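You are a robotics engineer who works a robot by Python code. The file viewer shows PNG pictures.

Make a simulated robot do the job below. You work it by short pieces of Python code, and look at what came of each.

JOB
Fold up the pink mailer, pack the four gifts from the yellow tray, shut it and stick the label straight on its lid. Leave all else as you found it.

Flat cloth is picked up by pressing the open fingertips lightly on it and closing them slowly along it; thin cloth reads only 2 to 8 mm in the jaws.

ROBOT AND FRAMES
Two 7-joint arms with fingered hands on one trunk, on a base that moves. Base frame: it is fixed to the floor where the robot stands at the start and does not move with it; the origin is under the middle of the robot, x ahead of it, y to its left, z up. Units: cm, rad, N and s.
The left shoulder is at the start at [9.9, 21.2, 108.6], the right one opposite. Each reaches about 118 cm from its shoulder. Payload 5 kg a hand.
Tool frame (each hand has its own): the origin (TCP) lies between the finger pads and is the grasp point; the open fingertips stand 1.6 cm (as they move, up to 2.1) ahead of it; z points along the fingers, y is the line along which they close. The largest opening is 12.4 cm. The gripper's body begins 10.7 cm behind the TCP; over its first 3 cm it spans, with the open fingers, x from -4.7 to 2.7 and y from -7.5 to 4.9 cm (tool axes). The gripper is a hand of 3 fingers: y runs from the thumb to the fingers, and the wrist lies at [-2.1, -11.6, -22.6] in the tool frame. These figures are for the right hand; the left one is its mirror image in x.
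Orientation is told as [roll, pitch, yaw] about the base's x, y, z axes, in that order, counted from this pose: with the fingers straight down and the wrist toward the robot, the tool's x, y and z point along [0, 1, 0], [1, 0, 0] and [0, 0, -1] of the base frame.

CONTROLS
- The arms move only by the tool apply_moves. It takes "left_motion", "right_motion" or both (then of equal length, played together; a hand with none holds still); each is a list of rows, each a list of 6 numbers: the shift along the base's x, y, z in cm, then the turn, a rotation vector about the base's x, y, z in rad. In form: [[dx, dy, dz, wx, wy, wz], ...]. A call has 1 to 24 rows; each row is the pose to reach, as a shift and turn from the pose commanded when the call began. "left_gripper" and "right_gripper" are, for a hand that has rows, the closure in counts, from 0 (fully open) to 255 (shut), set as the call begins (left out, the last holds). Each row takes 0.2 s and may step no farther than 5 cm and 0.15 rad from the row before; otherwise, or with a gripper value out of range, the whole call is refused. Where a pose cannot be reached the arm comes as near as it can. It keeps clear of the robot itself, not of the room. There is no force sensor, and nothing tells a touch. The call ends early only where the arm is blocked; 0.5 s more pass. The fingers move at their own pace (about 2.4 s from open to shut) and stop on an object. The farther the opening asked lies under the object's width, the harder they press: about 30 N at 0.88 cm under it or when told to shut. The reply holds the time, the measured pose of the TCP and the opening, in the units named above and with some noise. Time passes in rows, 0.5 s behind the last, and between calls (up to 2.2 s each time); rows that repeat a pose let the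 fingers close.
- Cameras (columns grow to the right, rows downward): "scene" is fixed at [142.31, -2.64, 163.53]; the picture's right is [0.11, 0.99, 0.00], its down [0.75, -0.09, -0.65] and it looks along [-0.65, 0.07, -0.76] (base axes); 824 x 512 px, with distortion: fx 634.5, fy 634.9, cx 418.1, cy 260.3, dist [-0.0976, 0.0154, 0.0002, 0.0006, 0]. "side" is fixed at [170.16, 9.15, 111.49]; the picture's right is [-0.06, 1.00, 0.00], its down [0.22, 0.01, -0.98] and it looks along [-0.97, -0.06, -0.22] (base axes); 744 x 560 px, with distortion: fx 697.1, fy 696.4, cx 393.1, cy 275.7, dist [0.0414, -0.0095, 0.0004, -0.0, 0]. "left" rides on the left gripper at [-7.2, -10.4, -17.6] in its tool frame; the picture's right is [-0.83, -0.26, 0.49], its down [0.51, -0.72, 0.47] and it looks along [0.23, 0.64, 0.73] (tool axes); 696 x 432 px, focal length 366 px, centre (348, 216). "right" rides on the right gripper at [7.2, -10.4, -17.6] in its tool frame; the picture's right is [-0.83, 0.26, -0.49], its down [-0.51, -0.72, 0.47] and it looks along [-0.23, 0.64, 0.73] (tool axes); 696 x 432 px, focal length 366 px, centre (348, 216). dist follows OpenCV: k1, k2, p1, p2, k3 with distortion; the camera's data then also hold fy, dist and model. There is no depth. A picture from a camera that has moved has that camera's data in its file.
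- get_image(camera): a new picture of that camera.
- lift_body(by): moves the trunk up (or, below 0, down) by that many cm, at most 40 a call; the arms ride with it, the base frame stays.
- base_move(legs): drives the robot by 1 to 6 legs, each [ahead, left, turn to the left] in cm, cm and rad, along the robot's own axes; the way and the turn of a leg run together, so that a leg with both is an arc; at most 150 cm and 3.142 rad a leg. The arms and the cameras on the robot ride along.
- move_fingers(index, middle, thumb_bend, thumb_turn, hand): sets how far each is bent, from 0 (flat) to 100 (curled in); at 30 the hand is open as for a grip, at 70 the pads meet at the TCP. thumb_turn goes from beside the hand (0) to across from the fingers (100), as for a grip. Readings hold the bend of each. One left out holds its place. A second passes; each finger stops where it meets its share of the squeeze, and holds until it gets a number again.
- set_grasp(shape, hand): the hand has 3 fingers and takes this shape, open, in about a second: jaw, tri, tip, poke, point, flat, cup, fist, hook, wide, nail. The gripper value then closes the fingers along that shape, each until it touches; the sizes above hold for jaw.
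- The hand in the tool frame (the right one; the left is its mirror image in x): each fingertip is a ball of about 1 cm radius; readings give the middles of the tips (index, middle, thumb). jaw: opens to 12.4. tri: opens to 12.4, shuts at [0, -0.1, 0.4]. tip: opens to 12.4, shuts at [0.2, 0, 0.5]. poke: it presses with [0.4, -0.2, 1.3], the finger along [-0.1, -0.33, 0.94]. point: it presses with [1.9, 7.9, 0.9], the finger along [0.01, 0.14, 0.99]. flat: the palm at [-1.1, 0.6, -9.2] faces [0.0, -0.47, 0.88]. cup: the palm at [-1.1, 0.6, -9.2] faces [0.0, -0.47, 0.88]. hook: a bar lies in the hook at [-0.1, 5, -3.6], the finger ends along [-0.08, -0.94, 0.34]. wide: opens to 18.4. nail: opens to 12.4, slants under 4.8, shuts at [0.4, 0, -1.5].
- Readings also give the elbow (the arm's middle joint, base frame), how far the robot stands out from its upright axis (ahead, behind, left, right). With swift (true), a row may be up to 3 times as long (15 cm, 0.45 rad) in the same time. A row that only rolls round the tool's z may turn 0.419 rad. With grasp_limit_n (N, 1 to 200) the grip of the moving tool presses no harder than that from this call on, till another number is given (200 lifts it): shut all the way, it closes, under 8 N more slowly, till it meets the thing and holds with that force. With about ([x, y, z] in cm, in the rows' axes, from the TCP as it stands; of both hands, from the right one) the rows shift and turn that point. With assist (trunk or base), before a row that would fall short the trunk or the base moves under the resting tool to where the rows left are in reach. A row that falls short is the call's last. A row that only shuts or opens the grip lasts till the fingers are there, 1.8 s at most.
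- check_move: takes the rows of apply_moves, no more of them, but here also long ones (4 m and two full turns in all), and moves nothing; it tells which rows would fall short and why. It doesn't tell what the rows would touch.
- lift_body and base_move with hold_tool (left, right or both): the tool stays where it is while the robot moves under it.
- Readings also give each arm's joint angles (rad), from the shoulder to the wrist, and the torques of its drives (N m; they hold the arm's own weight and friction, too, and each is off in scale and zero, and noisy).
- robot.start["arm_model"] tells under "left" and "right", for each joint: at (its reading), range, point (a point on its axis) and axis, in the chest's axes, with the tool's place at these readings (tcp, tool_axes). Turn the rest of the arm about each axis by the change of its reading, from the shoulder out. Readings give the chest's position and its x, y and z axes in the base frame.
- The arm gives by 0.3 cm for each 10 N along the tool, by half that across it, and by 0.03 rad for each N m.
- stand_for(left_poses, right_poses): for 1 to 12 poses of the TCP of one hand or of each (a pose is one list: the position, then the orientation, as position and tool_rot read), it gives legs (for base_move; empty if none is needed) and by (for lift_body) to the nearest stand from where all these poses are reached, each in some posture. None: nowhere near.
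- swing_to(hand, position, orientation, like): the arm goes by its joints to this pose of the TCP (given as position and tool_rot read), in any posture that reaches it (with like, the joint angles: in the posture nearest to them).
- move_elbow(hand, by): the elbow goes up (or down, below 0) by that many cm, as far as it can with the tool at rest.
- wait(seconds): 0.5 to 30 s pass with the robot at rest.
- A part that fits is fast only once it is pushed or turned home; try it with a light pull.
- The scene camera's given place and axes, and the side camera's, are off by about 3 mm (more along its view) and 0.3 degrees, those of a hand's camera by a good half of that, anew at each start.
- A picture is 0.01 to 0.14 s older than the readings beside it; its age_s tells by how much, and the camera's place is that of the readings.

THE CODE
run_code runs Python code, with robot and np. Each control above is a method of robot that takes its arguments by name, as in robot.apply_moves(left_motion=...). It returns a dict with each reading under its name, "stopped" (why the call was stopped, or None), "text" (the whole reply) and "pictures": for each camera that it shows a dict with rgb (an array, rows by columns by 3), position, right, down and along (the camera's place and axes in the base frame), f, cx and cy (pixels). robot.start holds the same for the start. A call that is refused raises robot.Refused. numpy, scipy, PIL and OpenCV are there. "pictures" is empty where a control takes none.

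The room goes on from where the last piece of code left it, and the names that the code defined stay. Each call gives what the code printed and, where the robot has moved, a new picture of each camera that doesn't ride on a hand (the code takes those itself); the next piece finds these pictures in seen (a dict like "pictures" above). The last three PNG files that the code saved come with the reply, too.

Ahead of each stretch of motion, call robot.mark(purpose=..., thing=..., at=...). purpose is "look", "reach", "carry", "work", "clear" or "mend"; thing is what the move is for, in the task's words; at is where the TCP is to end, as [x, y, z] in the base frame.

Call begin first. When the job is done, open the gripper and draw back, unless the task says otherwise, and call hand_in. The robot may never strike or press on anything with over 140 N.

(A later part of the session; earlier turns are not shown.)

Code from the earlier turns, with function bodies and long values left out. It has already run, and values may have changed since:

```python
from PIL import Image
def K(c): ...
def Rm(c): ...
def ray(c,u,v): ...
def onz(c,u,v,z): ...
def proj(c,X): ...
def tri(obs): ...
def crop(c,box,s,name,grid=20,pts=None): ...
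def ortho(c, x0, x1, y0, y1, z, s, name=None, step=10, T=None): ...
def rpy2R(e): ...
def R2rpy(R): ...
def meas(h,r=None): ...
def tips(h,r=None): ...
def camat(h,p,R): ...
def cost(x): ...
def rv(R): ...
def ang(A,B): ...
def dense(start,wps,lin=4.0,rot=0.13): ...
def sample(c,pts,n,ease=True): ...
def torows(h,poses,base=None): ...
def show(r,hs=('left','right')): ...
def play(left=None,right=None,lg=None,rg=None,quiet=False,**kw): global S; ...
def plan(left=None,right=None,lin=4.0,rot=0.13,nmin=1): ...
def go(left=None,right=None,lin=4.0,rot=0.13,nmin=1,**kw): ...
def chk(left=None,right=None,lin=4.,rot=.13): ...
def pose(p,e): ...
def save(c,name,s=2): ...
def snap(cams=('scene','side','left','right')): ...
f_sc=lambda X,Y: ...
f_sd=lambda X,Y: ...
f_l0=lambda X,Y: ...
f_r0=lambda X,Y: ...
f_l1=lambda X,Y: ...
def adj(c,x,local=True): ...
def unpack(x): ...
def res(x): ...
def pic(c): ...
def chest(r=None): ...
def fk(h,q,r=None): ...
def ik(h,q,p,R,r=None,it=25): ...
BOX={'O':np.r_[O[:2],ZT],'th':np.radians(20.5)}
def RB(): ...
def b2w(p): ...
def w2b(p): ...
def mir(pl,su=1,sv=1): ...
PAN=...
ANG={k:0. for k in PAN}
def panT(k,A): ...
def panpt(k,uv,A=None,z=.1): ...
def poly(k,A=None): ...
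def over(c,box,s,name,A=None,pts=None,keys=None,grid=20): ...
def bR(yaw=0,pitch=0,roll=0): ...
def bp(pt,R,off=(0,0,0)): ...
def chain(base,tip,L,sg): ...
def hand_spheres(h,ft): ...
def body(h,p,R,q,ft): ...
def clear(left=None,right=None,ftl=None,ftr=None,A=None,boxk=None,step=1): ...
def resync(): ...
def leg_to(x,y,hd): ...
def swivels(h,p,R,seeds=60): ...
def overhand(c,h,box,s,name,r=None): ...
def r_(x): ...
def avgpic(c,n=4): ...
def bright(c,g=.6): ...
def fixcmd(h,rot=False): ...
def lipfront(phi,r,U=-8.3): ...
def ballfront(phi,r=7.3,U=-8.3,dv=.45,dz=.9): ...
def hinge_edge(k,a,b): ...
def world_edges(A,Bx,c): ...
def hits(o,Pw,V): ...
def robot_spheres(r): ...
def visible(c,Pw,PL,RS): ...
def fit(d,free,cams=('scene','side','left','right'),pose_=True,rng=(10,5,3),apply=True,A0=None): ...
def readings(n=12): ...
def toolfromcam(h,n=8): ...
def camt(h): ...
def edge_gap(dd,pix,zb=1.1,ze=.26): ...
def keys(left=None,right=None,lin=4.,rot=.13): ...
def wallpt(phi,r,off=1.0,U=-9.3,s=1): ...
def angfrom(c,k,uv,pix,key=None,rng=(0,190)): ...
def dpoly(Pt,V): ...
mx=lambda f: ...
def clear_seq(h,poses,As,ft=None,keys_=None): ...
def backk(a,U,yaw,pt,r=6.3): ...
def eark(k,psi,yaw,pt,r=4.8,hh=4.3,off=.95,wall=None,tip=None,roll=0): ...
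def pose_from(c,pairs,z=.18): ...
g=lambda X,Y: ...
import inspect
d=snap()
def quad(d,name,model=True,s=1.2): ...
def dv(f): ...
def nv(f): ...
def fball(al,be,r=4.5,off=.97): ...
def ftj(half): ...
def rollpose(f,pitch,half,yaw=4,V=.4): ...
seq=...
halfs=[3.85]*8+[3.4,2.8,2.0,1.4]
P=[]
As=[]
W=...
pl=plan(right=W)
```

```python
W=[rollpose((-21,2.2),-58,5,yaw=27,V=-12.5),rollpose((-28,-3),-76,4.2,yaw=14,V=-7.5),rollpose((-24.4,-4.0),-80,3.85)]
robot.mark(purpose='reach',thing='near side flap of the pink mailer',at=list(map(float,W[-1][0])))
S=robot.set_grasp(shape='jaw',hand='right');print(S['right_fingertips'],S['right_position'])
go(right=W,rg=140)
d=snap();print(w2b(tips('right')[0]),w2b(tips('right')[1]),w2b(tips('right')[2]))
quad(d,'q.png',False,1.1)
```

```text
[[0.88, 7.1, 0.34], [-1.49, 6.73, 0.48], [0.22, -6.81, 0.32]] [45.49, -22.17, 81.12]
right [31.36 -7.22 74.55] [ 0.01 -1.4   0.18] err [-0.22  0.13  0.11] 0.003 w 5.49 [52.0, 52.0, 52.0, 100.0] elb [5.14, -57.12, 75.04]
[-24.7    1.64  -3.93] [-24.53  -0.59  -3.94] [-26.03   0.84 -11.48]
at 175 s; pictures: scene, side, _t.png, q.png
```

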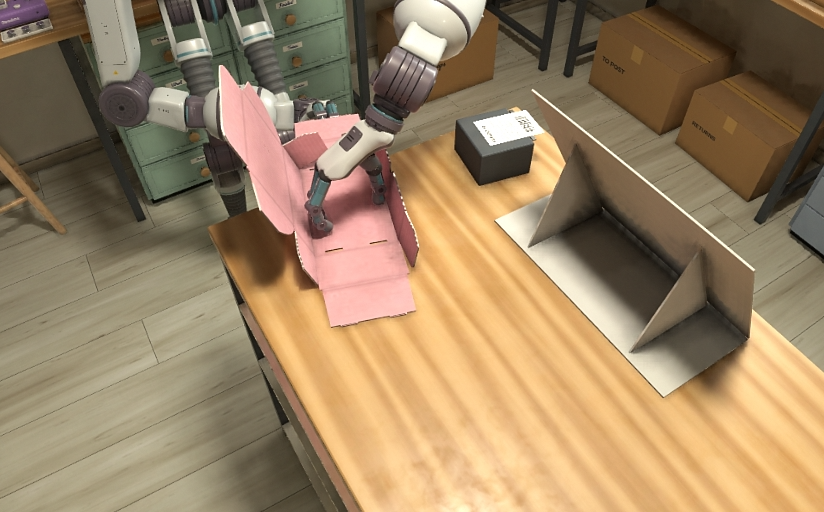

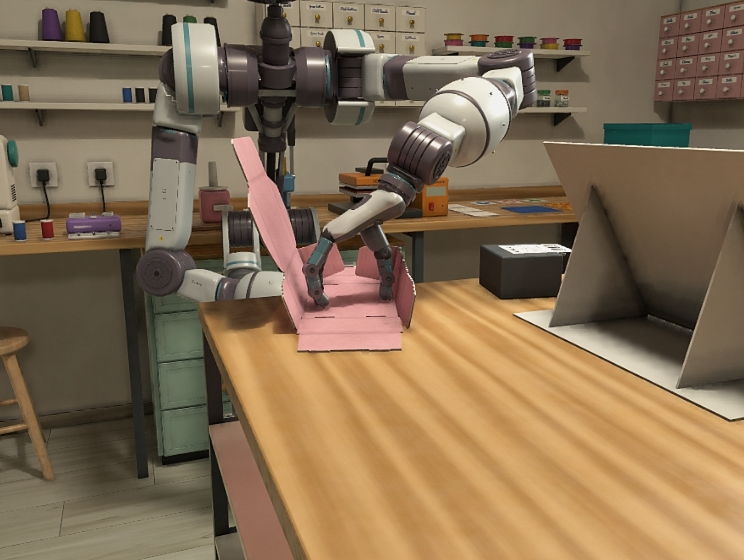

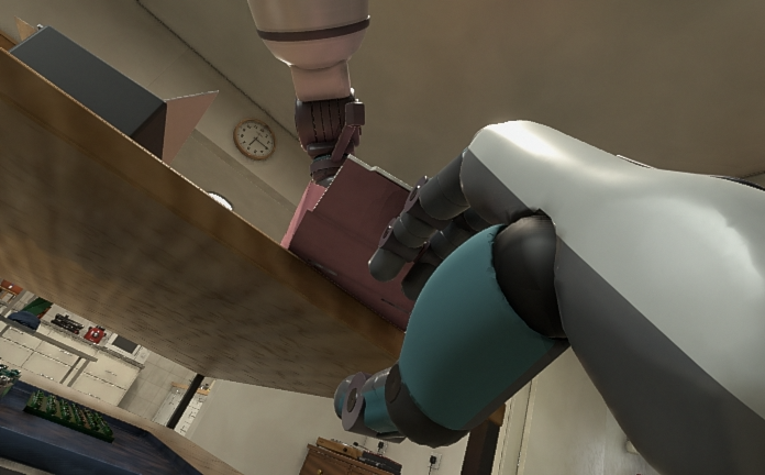

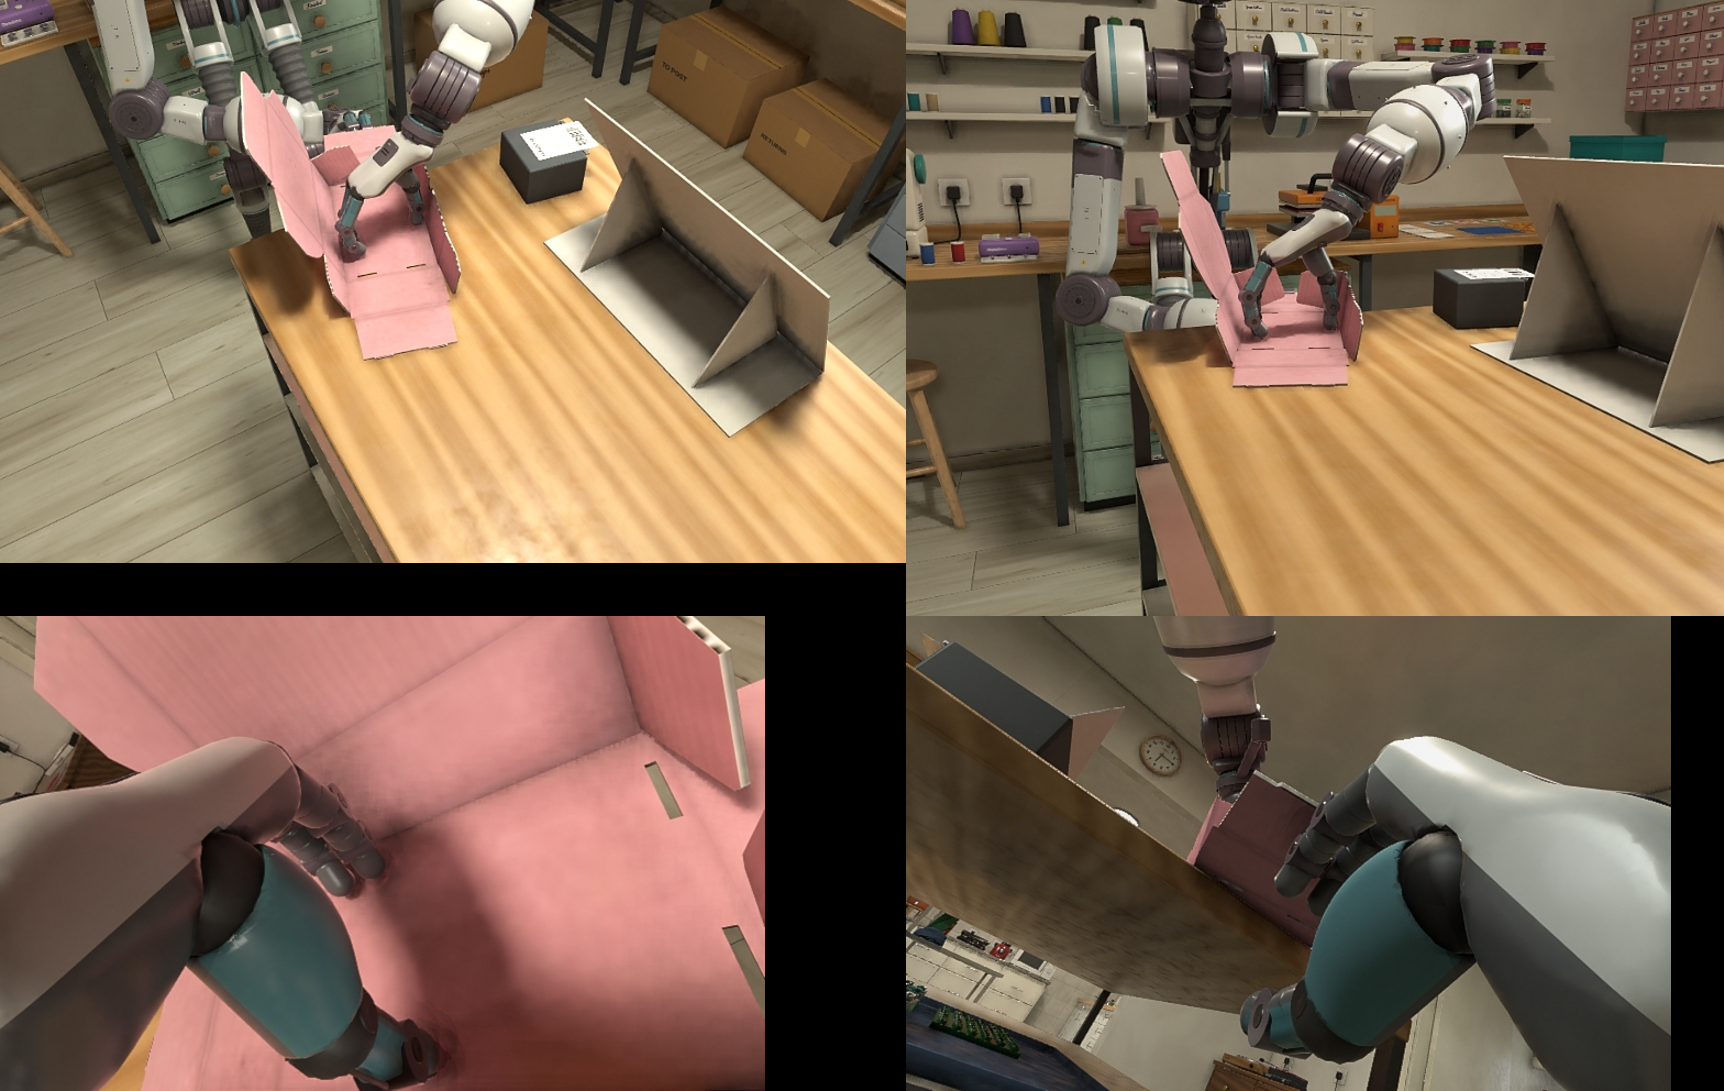

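```python
def quad(d,name,model=True,s=1.2):
    ims=[]
    for k in ('scene','side','left','right'):
        c=d[k];H,W=c['rgb'].shape[:2]
        if model: over(c,(0,0,W,H),s,'/tmp/_t.bmp',grid=0)
        else: save(c,'/tmp/_t.bmp',s)
        ims.append(Image.open('/tmp/_t.bmp').convert('RGB').copy())
    W=ims[0].width+ims[1].width;H=max(ims[0].height,ims[1].height)+ims[2].height
    o=Image.new('RGB',(W,H));o.paste(ims[0],(0,0));o.paste(ims[1],(ims[0].width,0));y=max(ims[0].height,ims[1].height);o.paste(ims[2],(0,y));o.paste(ims[3],(ims[0].width,y));o.save(name)
def hands(d,name,model=False,s=1.4,A=None):
    ims=[]
    for k in ('left','right'):
        c=d[k];H,W=c['rgb'].shape[:2]
        if model: over(c,(0,0,W,H),s,'/tmp/_t.bmp',grid=0,A=A)
        else: save(c,'/tmp/_t.bmp',s)
        ims.append(Image.open('/tmp/_t.bmp').convert('RGB').copy())
    o=Image.new('RGB',(ims[0].width*2,ims[0].height));o.paste(ims[0],(0,0));o.paste(ims[1],(ims[0].width,0));o.save(name)
def tb(h): return np.array([w2b(t) for t in tips(h)]).round(2)
robot.mark(purpose='work',thing='near side wall of the pink mailer',at=list(map(float,P[-1][0])))
play(**keys(right=P[:4],lin=2.6))
d=snap();print(tb('right'))
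hands(d,'h.png',True,A={**ANG,**As[3]})
```

```text
right [38.73 -6.41 89.99] [ 0.02 -1.35  0.17] err [-0.34  0.1  -0.12] 0.005 w 5.52 [52.0, 52.0, 52.0, 100.0] elb [9.64, -56.24, 75.61]
[[-17.1    1.61  11.45]
 [-16.98  -0.66  11.54]
 [-18.82   0.81   3.98]]
at 177 s; pictures: scene, side, h.png
```

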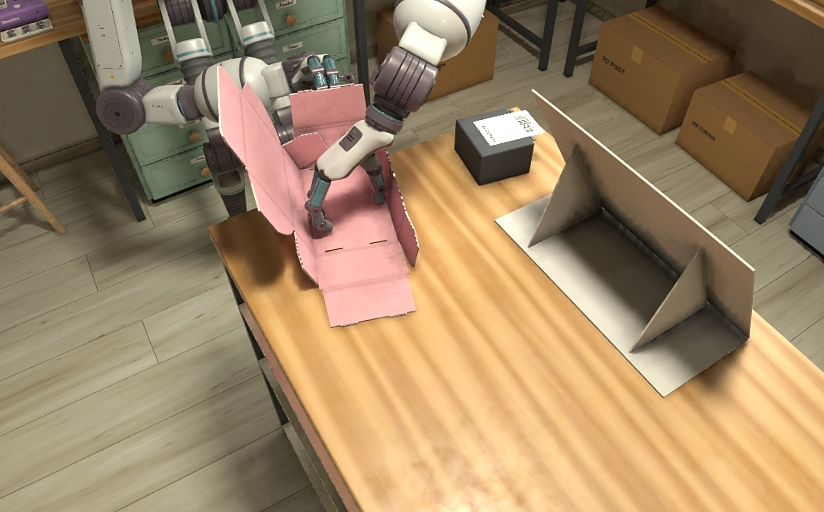

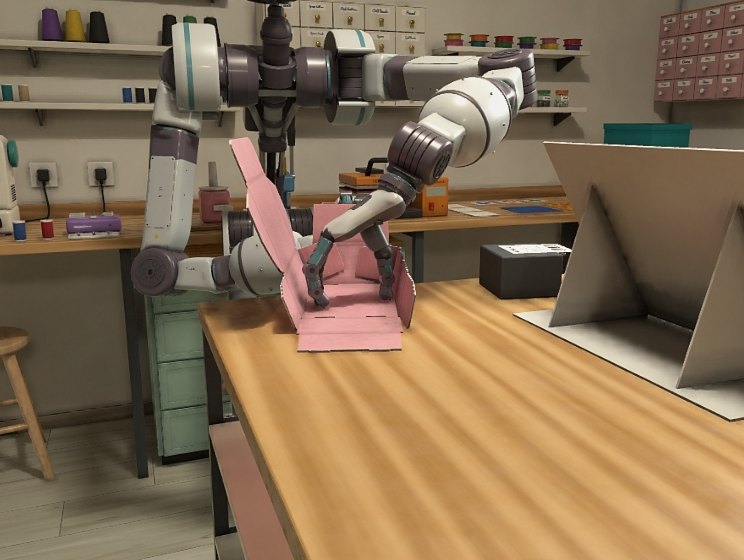

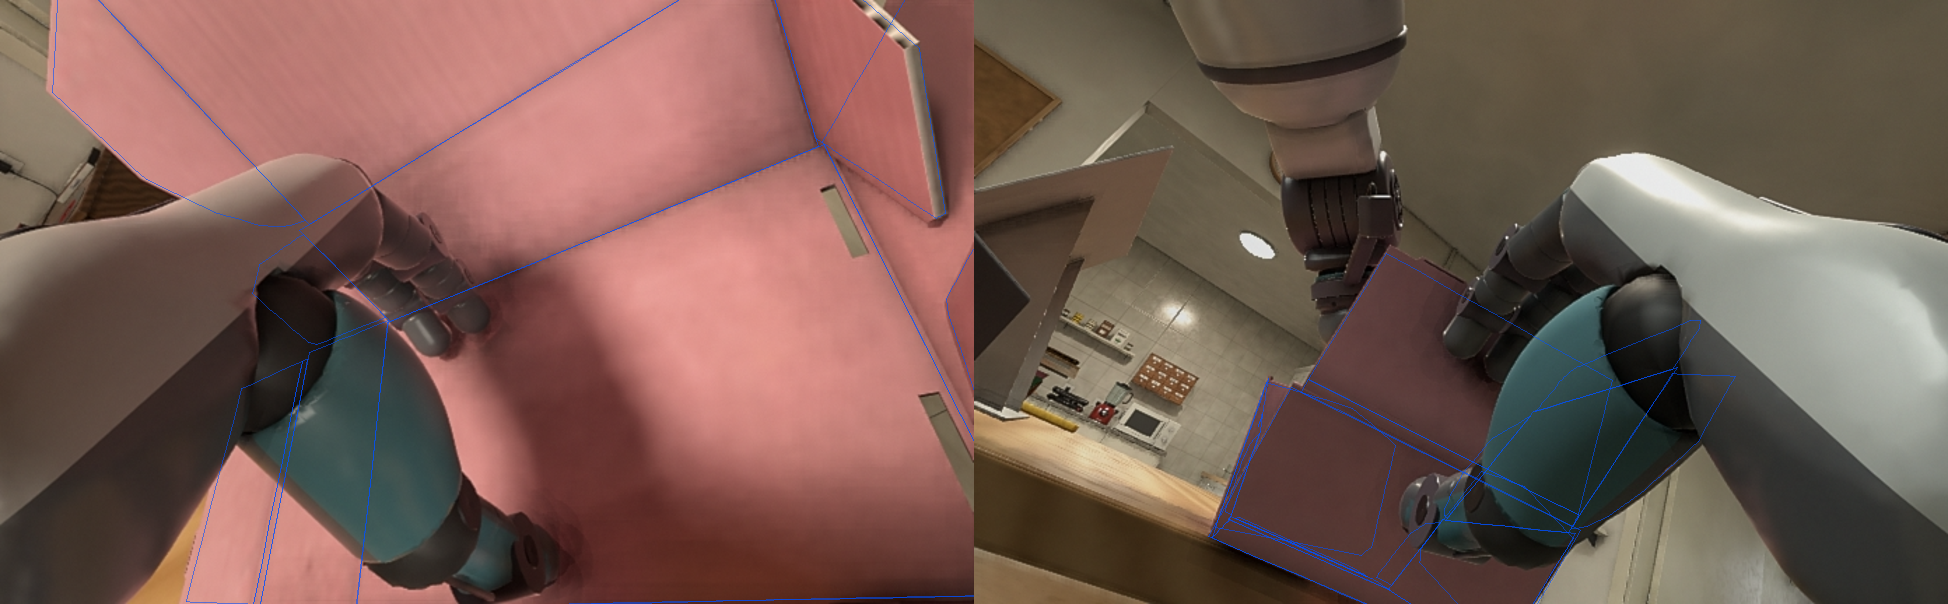

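```python
def sh(p,du=0,dvv=0,dz=0): return (p[0]+RB()@np.array([du,dvv,dz]),p[1])
play(**keys(right=[sh(p,.2,-.1) for p in P[4:8]],lin=2.0,rot=.1))
d=snap();print(tb('right'),tb('left'))
hands(d,'h.png',True,A={**ANG,**As[7]})
```

```text
right [47.13 -5.79 89.61] [-0.   -0.7   0.18] err [-0.24  0.01  0.53] 0.020 w 5.69 [52.0, 50.0, 52.0, 100.0] elb [16.64, -49.91, 78.02]
[[ -6.81   1.41   9.56]
 [ -6.5   -0.77   9.69]
 [-12.65   0.3    4.66]] [[ 4.04 -4.98  1.3 ]
 [ 6.22 -4.34  1.58]
 [ 1.44  5.49  1.42]]
at 180 s; pictures: scene, side, h.png
```

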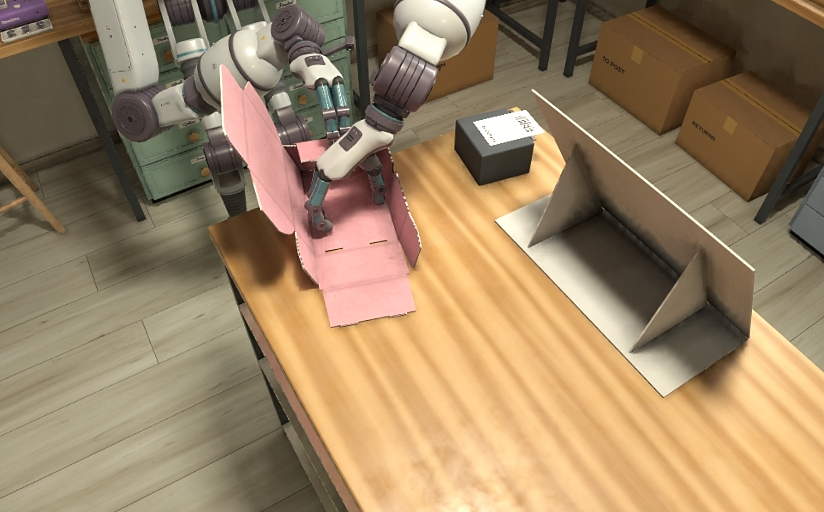

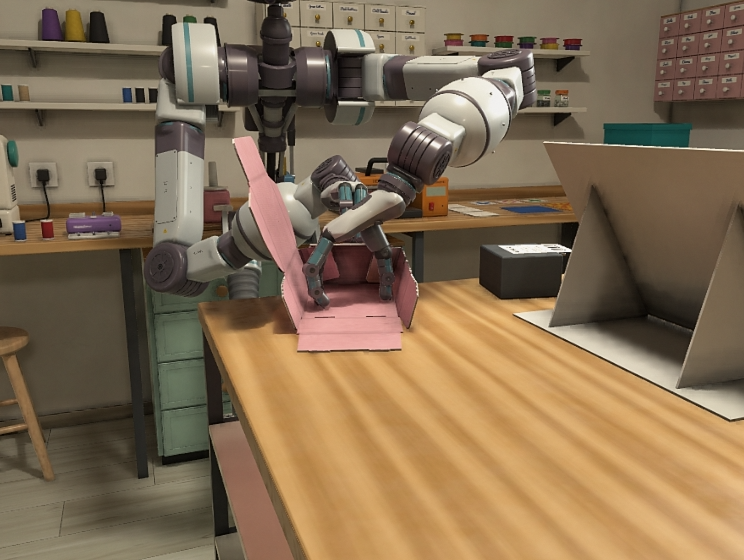

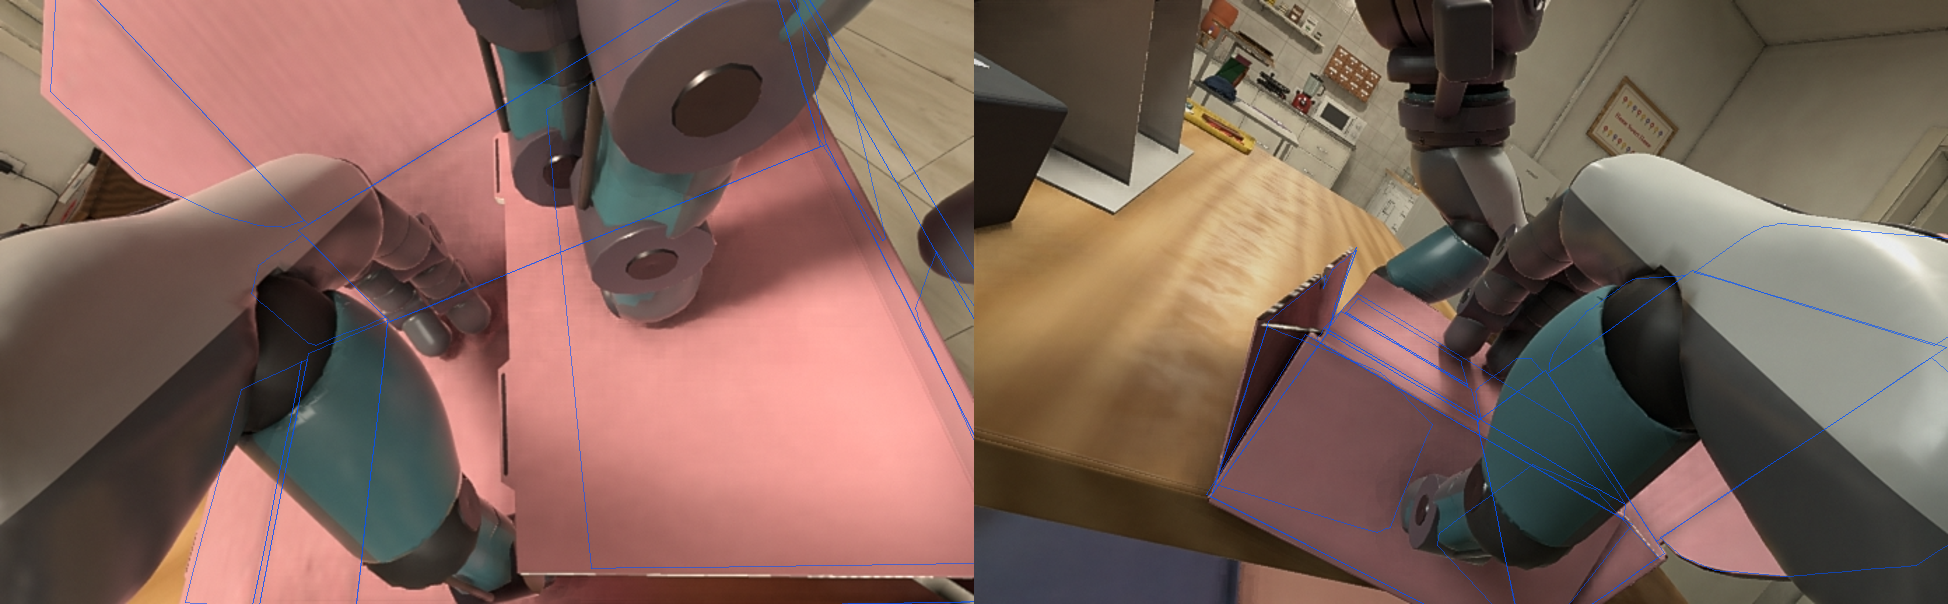

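```python
A0={**ANG,'outN':93,'brN':40,'inN':42,'efN':95,'ebN':93,'front':74,'back':70}
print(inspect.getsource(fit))
r=fit(d,['front','back','lid','outN','brN','inN','efN','ebN'],A0=A0,apply=False)
print(r)
```

```text
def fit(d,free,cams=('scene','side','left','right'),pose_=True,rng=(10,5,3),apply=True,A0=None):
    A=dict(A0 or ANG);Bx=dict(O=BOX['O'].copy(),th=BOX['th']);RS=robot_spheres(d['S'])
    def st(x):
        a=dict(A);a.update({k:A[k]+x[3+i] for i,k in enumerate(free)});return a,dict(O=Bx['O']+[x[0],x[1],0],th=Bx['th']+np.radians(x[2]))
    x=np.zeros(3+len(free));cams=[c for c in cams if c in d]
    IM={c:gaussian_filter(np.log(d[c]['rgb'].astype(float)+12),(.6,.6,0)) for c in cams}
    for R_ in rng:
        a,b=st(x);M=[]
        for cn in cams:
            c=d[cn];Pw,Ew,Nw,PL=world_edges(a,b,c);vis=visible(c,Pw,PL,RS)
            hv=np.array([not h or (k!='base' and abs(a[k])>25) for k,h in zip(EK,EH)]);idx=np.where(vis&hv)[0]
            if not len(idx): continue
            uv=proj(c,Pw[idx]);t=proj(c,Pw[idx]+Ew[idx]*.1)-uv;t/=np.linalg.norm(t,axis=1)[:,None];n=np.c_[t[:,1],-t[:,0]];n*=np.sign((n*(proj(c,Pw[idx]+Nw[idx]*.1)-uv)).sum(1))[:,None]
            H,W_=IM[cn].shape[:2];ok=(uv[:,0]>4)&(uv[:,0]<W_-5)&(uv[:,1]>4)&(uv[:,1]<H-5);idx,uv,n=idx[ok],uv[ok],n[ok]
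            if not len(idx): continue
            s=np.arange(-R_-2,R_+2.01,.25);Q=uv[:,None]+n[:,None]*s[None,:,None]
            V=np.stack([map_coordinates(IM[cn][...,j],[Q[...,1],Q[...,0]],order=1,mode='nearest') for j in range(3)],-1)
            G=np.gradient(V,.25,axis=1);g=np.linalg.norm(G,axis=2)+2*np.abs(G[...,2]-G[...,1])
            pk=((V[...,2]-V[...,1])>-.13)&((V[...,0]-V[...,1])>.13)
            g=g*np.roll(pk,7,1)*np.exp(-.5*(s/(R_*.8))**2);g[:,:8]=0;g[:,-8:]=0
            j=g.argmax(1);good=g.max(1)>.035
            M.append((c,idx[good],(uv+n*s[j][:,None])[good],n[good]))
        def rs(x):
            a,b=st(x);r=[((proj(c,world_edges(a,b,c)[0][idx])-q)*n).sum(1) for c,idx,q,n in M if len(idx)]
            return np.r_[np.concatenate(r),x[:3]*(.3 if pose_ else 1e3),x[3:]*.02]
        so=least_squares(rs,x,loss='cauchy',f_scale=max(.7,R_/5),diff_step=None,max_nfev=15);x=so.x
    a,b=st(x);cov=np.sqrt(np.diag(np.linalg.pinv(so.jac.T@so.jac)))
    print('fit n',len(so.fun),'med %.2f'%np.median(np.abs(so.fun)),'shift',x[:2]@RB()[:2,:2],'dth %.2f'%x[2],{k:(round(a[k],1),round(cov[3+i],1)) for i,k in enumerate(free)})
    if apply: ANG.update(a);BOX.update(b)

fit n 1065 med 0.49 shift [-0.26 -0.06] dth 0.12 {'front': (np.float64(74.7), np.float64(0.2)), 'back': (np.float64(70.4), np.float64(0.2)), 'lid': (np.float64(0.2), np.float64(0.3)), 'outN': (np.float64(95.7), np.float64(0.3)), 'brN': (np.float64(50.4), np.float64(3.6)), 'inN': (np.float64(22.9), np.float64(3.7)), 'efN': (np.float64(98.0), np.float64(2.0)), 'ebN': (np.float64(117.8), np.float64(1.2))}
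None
at 180 s; pictures: none, as the robot has not moved
```

```python
fit(d,['front','back','lid','outN','brN','inN','efN','ebN'],A0={**A0,'outN':95,'brN':50,'inN':25,'ebN':105,'efN':100},apply=True)
over(d['right'],(120,130,520,432),3.4,'r.png',grid=0,keys=['front','back','efN','ebN','outN','brN','inN'])
bright(d['side'],(270,200,440,340),7,'s.png') if False else crop(d['side'],(270,200,440,340),7,'s.png')
crop(d['right'],(160,160,320,300),7,'r2.png')
```

```text
fit n 1053 med 0.49 shift [-0.26 -0.06] dth 0.12 {'front': (np.float64(74.7), np.float64(0.2)), 'back': (np.float64(70.4), np.float64(0.2)), 'lid': (np.float64(0.2), np.float64(0.3)), 'outN': (np.float64(97.8), np.float64(0.2)), 'brN': (np.float64(17.6), np.float64(1.8)), 'inN': (np.float64(54.9), np.float64(1.8)), 'efN': (np.float64(131.7), np.float64(1.0)), 'ebN': (np.float64(119.2), np.float64(1.1))}
at 180 s; pictures: r.png, s.png, r2.png
```

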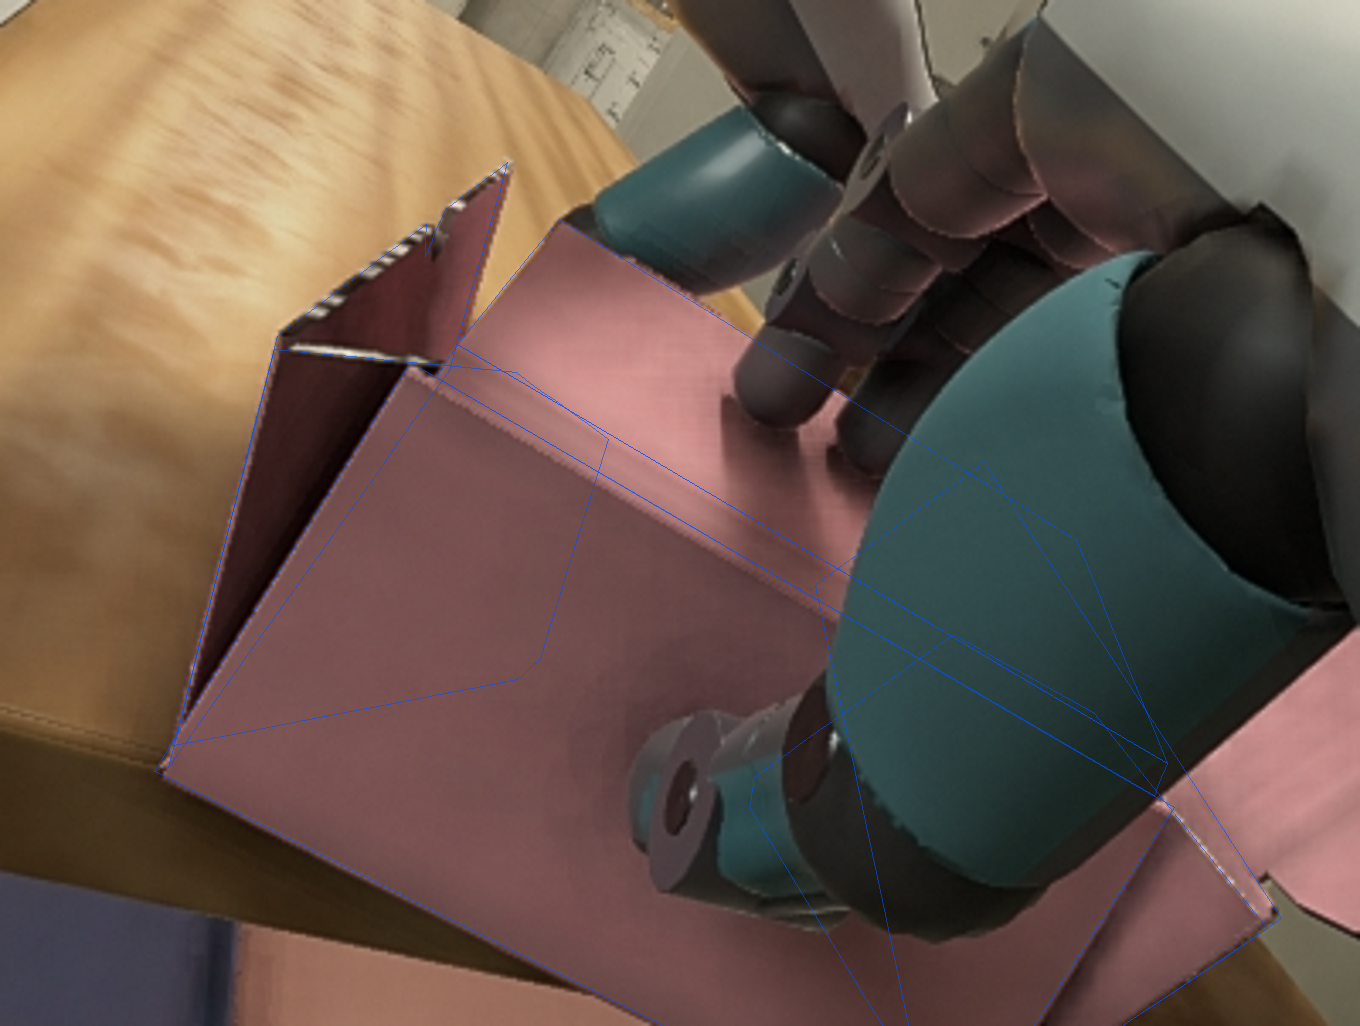

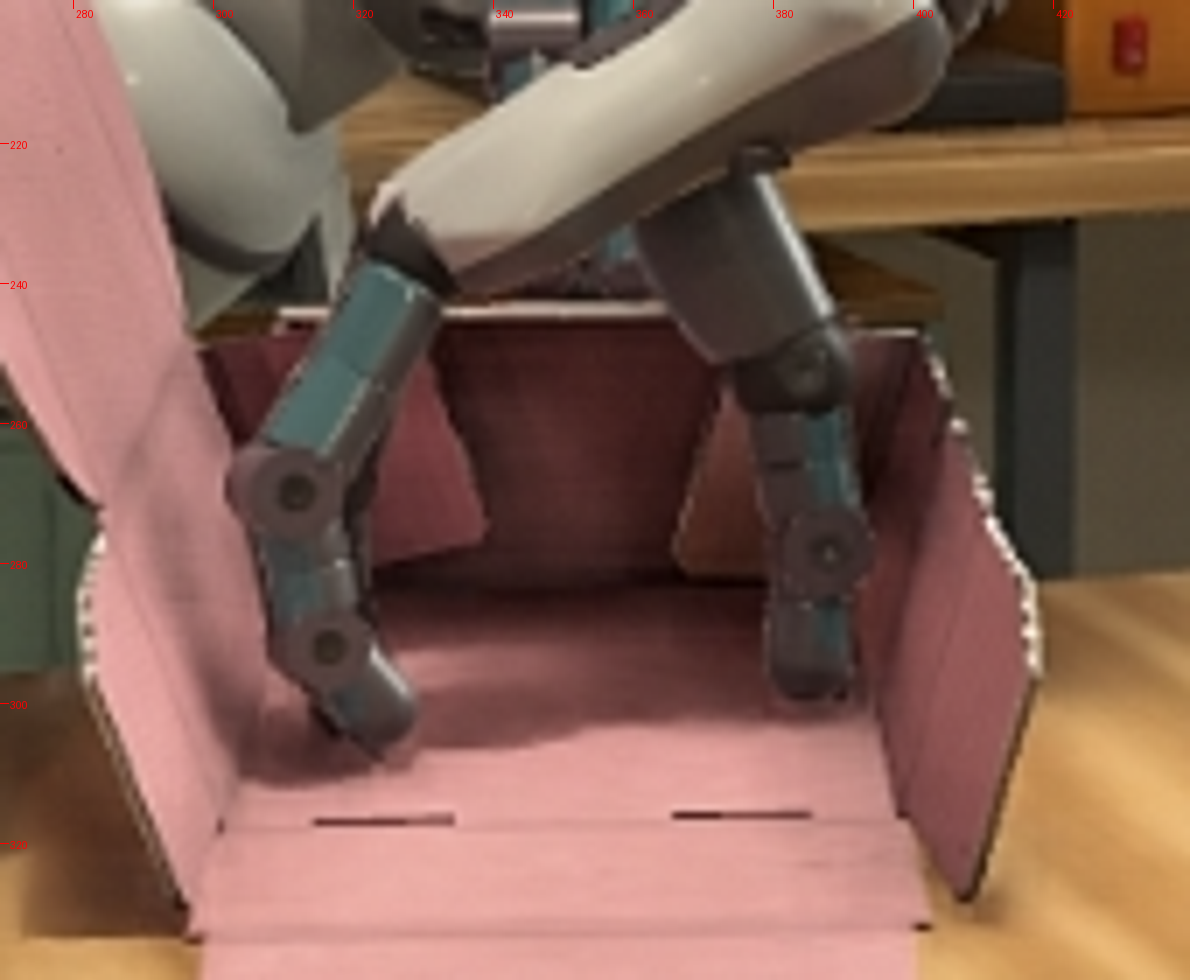

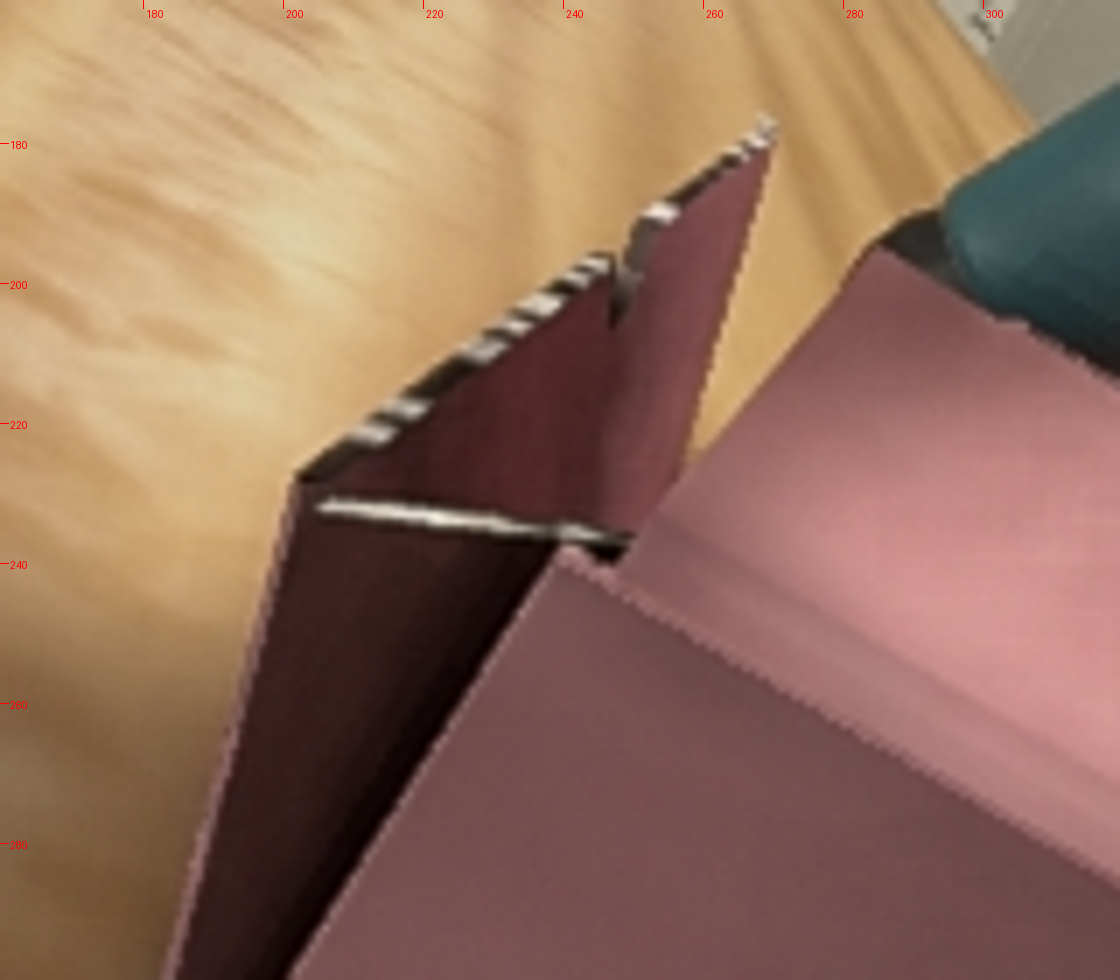

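```python
print(tb('right'),BOX)
def rp2(al,be,pi,hf,r=4.0): return sh(rollpose(fball(al,be,r),pi,hf),.15,-.1)
K=[rp2(89,84,-40,3.85),rp2(88.5,97,-32,3.85)]
for k in K: print([w2b(k[0]+k[1]@np.array(t)).round(2) for t in ftj(3.85)])
play(**keys(right=K,lin=1.0,rot=.08))
d=snap();print(tb('right'),tb('left'))
fit(d,['front','back','lid','outN','brN','inN','efN','ebN'],A0={**ANG,'outN':90,'brN':40,'inN':50,'ebN':95,'efN':95},apply=True)
hands(d,'h.png',True)
crop(d['side'],(270,200,440,340),7,'s.png')
```

```text
[[ -6.55   1.48   9.56]
 [ -6.24  -0.7    9.69]
 [-12.39   0.38   4.66]] {'O': array([56.81, -5.19, 82.1 ]), 'th': np.float64(0.11624972942298702)}
[array([-7.37,  1.5 ,  9.49]), array([-7.21, -0.95,  9.51]), array([-13.27,   0.23,   4.63])]
[array([-7.17,  1.5 ,  8.58]), array([-7.01, -0.95,  8.6 ]), array([-13.68,   0.19,   4.6 ])]
right [46.1  -5.84 89.75] [ 0.   -0.58  0.19] err [-0.15  0.18  0.66] 0.020 w 5.78 [52.0, 49.0, 52.0, 100.0] elb [18.11, -48.71, 78.37]
[[ -7.36   1.59   9.29]
 [ -6.84  -0.66   9.54]
 [-13.75   0.41   5.15]] [[ 4.18 -5.    1.25]
 [ 6.48 -4.3   1.59]
 [ 1.69  5.63  1.51]]
Traceback (most recent call last):
  File "code78", line 7, in <module>
    fit(d,['front','back','lid','outN','brN','inN','efN','ebN'],A0={**ANG,'outN':90,'brN':40,'inN':50,'ebN':95,'efN':95},apply=True)
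    ~~~^^^^^^^^^^^^^^^^^^^^^^^^^^^^^^^^^^^^^^^^^^^^^^^^^^^^^^^^^^^^^^^^^^^^^^^^^^^^^^^^^^^^^^^^^^^^^^^^^^^^^^^^^^^^^^^^^^^^^^^^^^^^^
  File "code21", line 54, in fit
    uv=proj(c,Pw[idx]);t=proj(c,Pw[idx]+Ew[idx]*.1)-uv;t/=np.linalg.norm(t,axis=1)[:,None];n=np.c_[t[:,1],-t[:,0]];n*=np.sign((n*(proj(c,Pw[idx]+Nw[idx]*.1)-uv)).sum(1))[:,None]
  File "code2", line 16, in proj
    p,_=cv2.projectPoints(Y.reshape(-1,1,3),np.zeros(3),np.zeros(3),K(c),d); return p.reshape(-1,2)
                                                                    ~^^^
TypeError: 'list' object is not callable
at 181 s; pictures: scene, side
```

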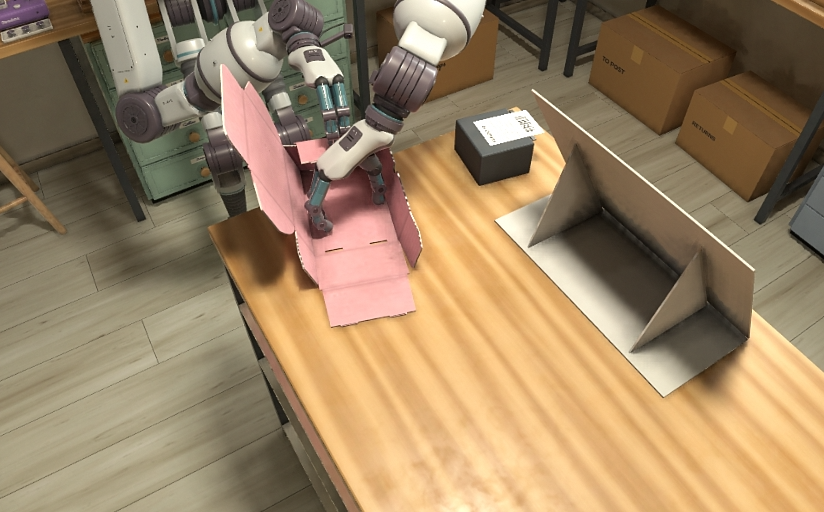

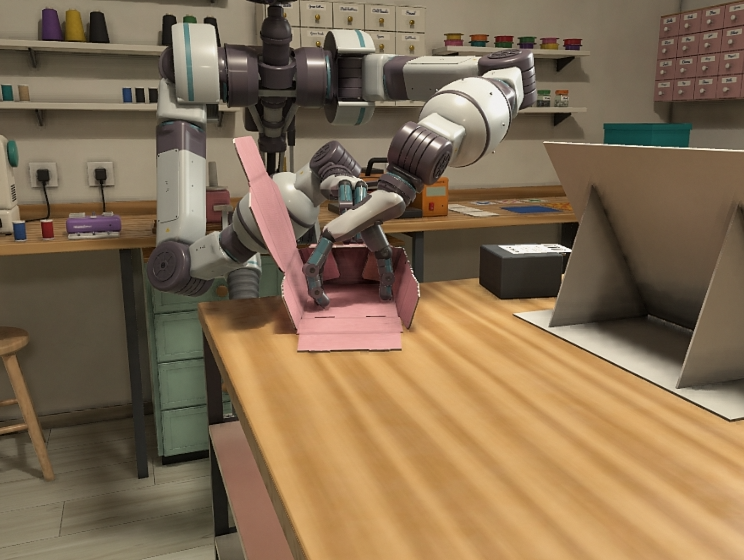

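```python
def K(c): return np.array([[c['f'],0,c['cx']],[0,c.get('fy',c['f']),c['cy']],[0,0,1.]])
print({k:v for k,v in d['scene'].items() if k!='rgb'})
fit(d,['front','back','lid','outN','brN','inN','efN','ebN'],A0={**ANG,'outN':92,'brN':30,'inN':50,'ebN':115,'efN':115},apply=True)
hands(d,'h.png',True)
crop(d['side'],(270,200,440,340),7,'s.png')
crop(d['right'],(130,130,400,400),4,'r2.png')
```

```text
{'position': array([142.36,  -2.44, 163.62]), 'right': array([0.12, 0.99, 0.  ]), 'down': array([ 0.75, -0.09, -0.66]), 'along': array([-0.65,  0.08, -0.75]), 'f': 634.5, 'cx': 418.1, 'cy': 260.3, 'fy': 634.9, 'dist': array([-0.1 ,  0.02,  0.  ,  0.  ,  0.  ]), 'model': 'radial', 'age_s': 0.065, 'raw': {'position': array([142.31,  -2.64, 163.53]), 'right': array([0.11, 0.99, 0.  ]), 'down': array([ 0.75, -0.09, -0.65]), 'along': array([-0.65,  0.07, -0.76]), 'f': 634.5, 'cx': 418.1, 'cy': 260.3, 'fy': 634.9, 'dist': array([-0.1 ,  0.02,  0.  ,  0.  ,  0.  ]), 'model': 'radial', 'age_s': 0.065, 'rgb': array([[[130, 120, 106],
        [119, 110,  94],
        [121, 113,  96],
        ...,
        [139,  99,  58],
        [139,  99,  57],
        [139,  98,  56]],

       [[105,  96,  83],
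        [117, 109,  95],
        [126, 117, 104],
        ...,
        [131,  92,  52],
        [133,  93,  53],
        [136,  96,  55]],

       [[104,  95,  86],
        [118, 108, 100],
        [125, 115, 108],
        ...,
        [121,  84,  46],
        [127,  89,  50],
        [130,  91,  51]],

       ...,

       [[171, 163, 133],
        [171, 163, 132],
        [172, 163, 132],
        ...,
        [228, 172, 108],
        [226, 171, 107],
        [226, 171, 107]],

       [[171, 162, 133],
        [172, 163, 133],
        [172, 163, 132],
        ...,
        [227, 172, 107],
        [229, 173, 109],
        [228, 173, 109]],

       [[169, 160, 130],
        [171, 162, 131],
        [169, 159, 129],
        ...,
        [228, 173, 107],
        [227, 173, 107],
        [228, 174, 108]]], shape=(512, 824, 3), dtype=uint8)}}
fit n 1098 med 0.50 shift [-0.13  0.03] dth -0.11 {'front': (np.float64(72.5), np.float64(0.2)), 'back': (np.float64(70.2), np.float64(0.2)), 'lid': (np.float64(0.5), np.float64(0.3)), 'outN': (np.float64(95.3), np.float64(0.5)), 'brN': (np.float64(47.2), np.float64(4.2)), 'inN': (np.float64(29.4), np.float64(4.9)), 'efN': (np.float64(120.4), np.float64(1.3)), 'ebN': (np.float64(118.6), np.float64(1.1))}
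at 181 s; pictures: h.png, s.png, r2.png
```

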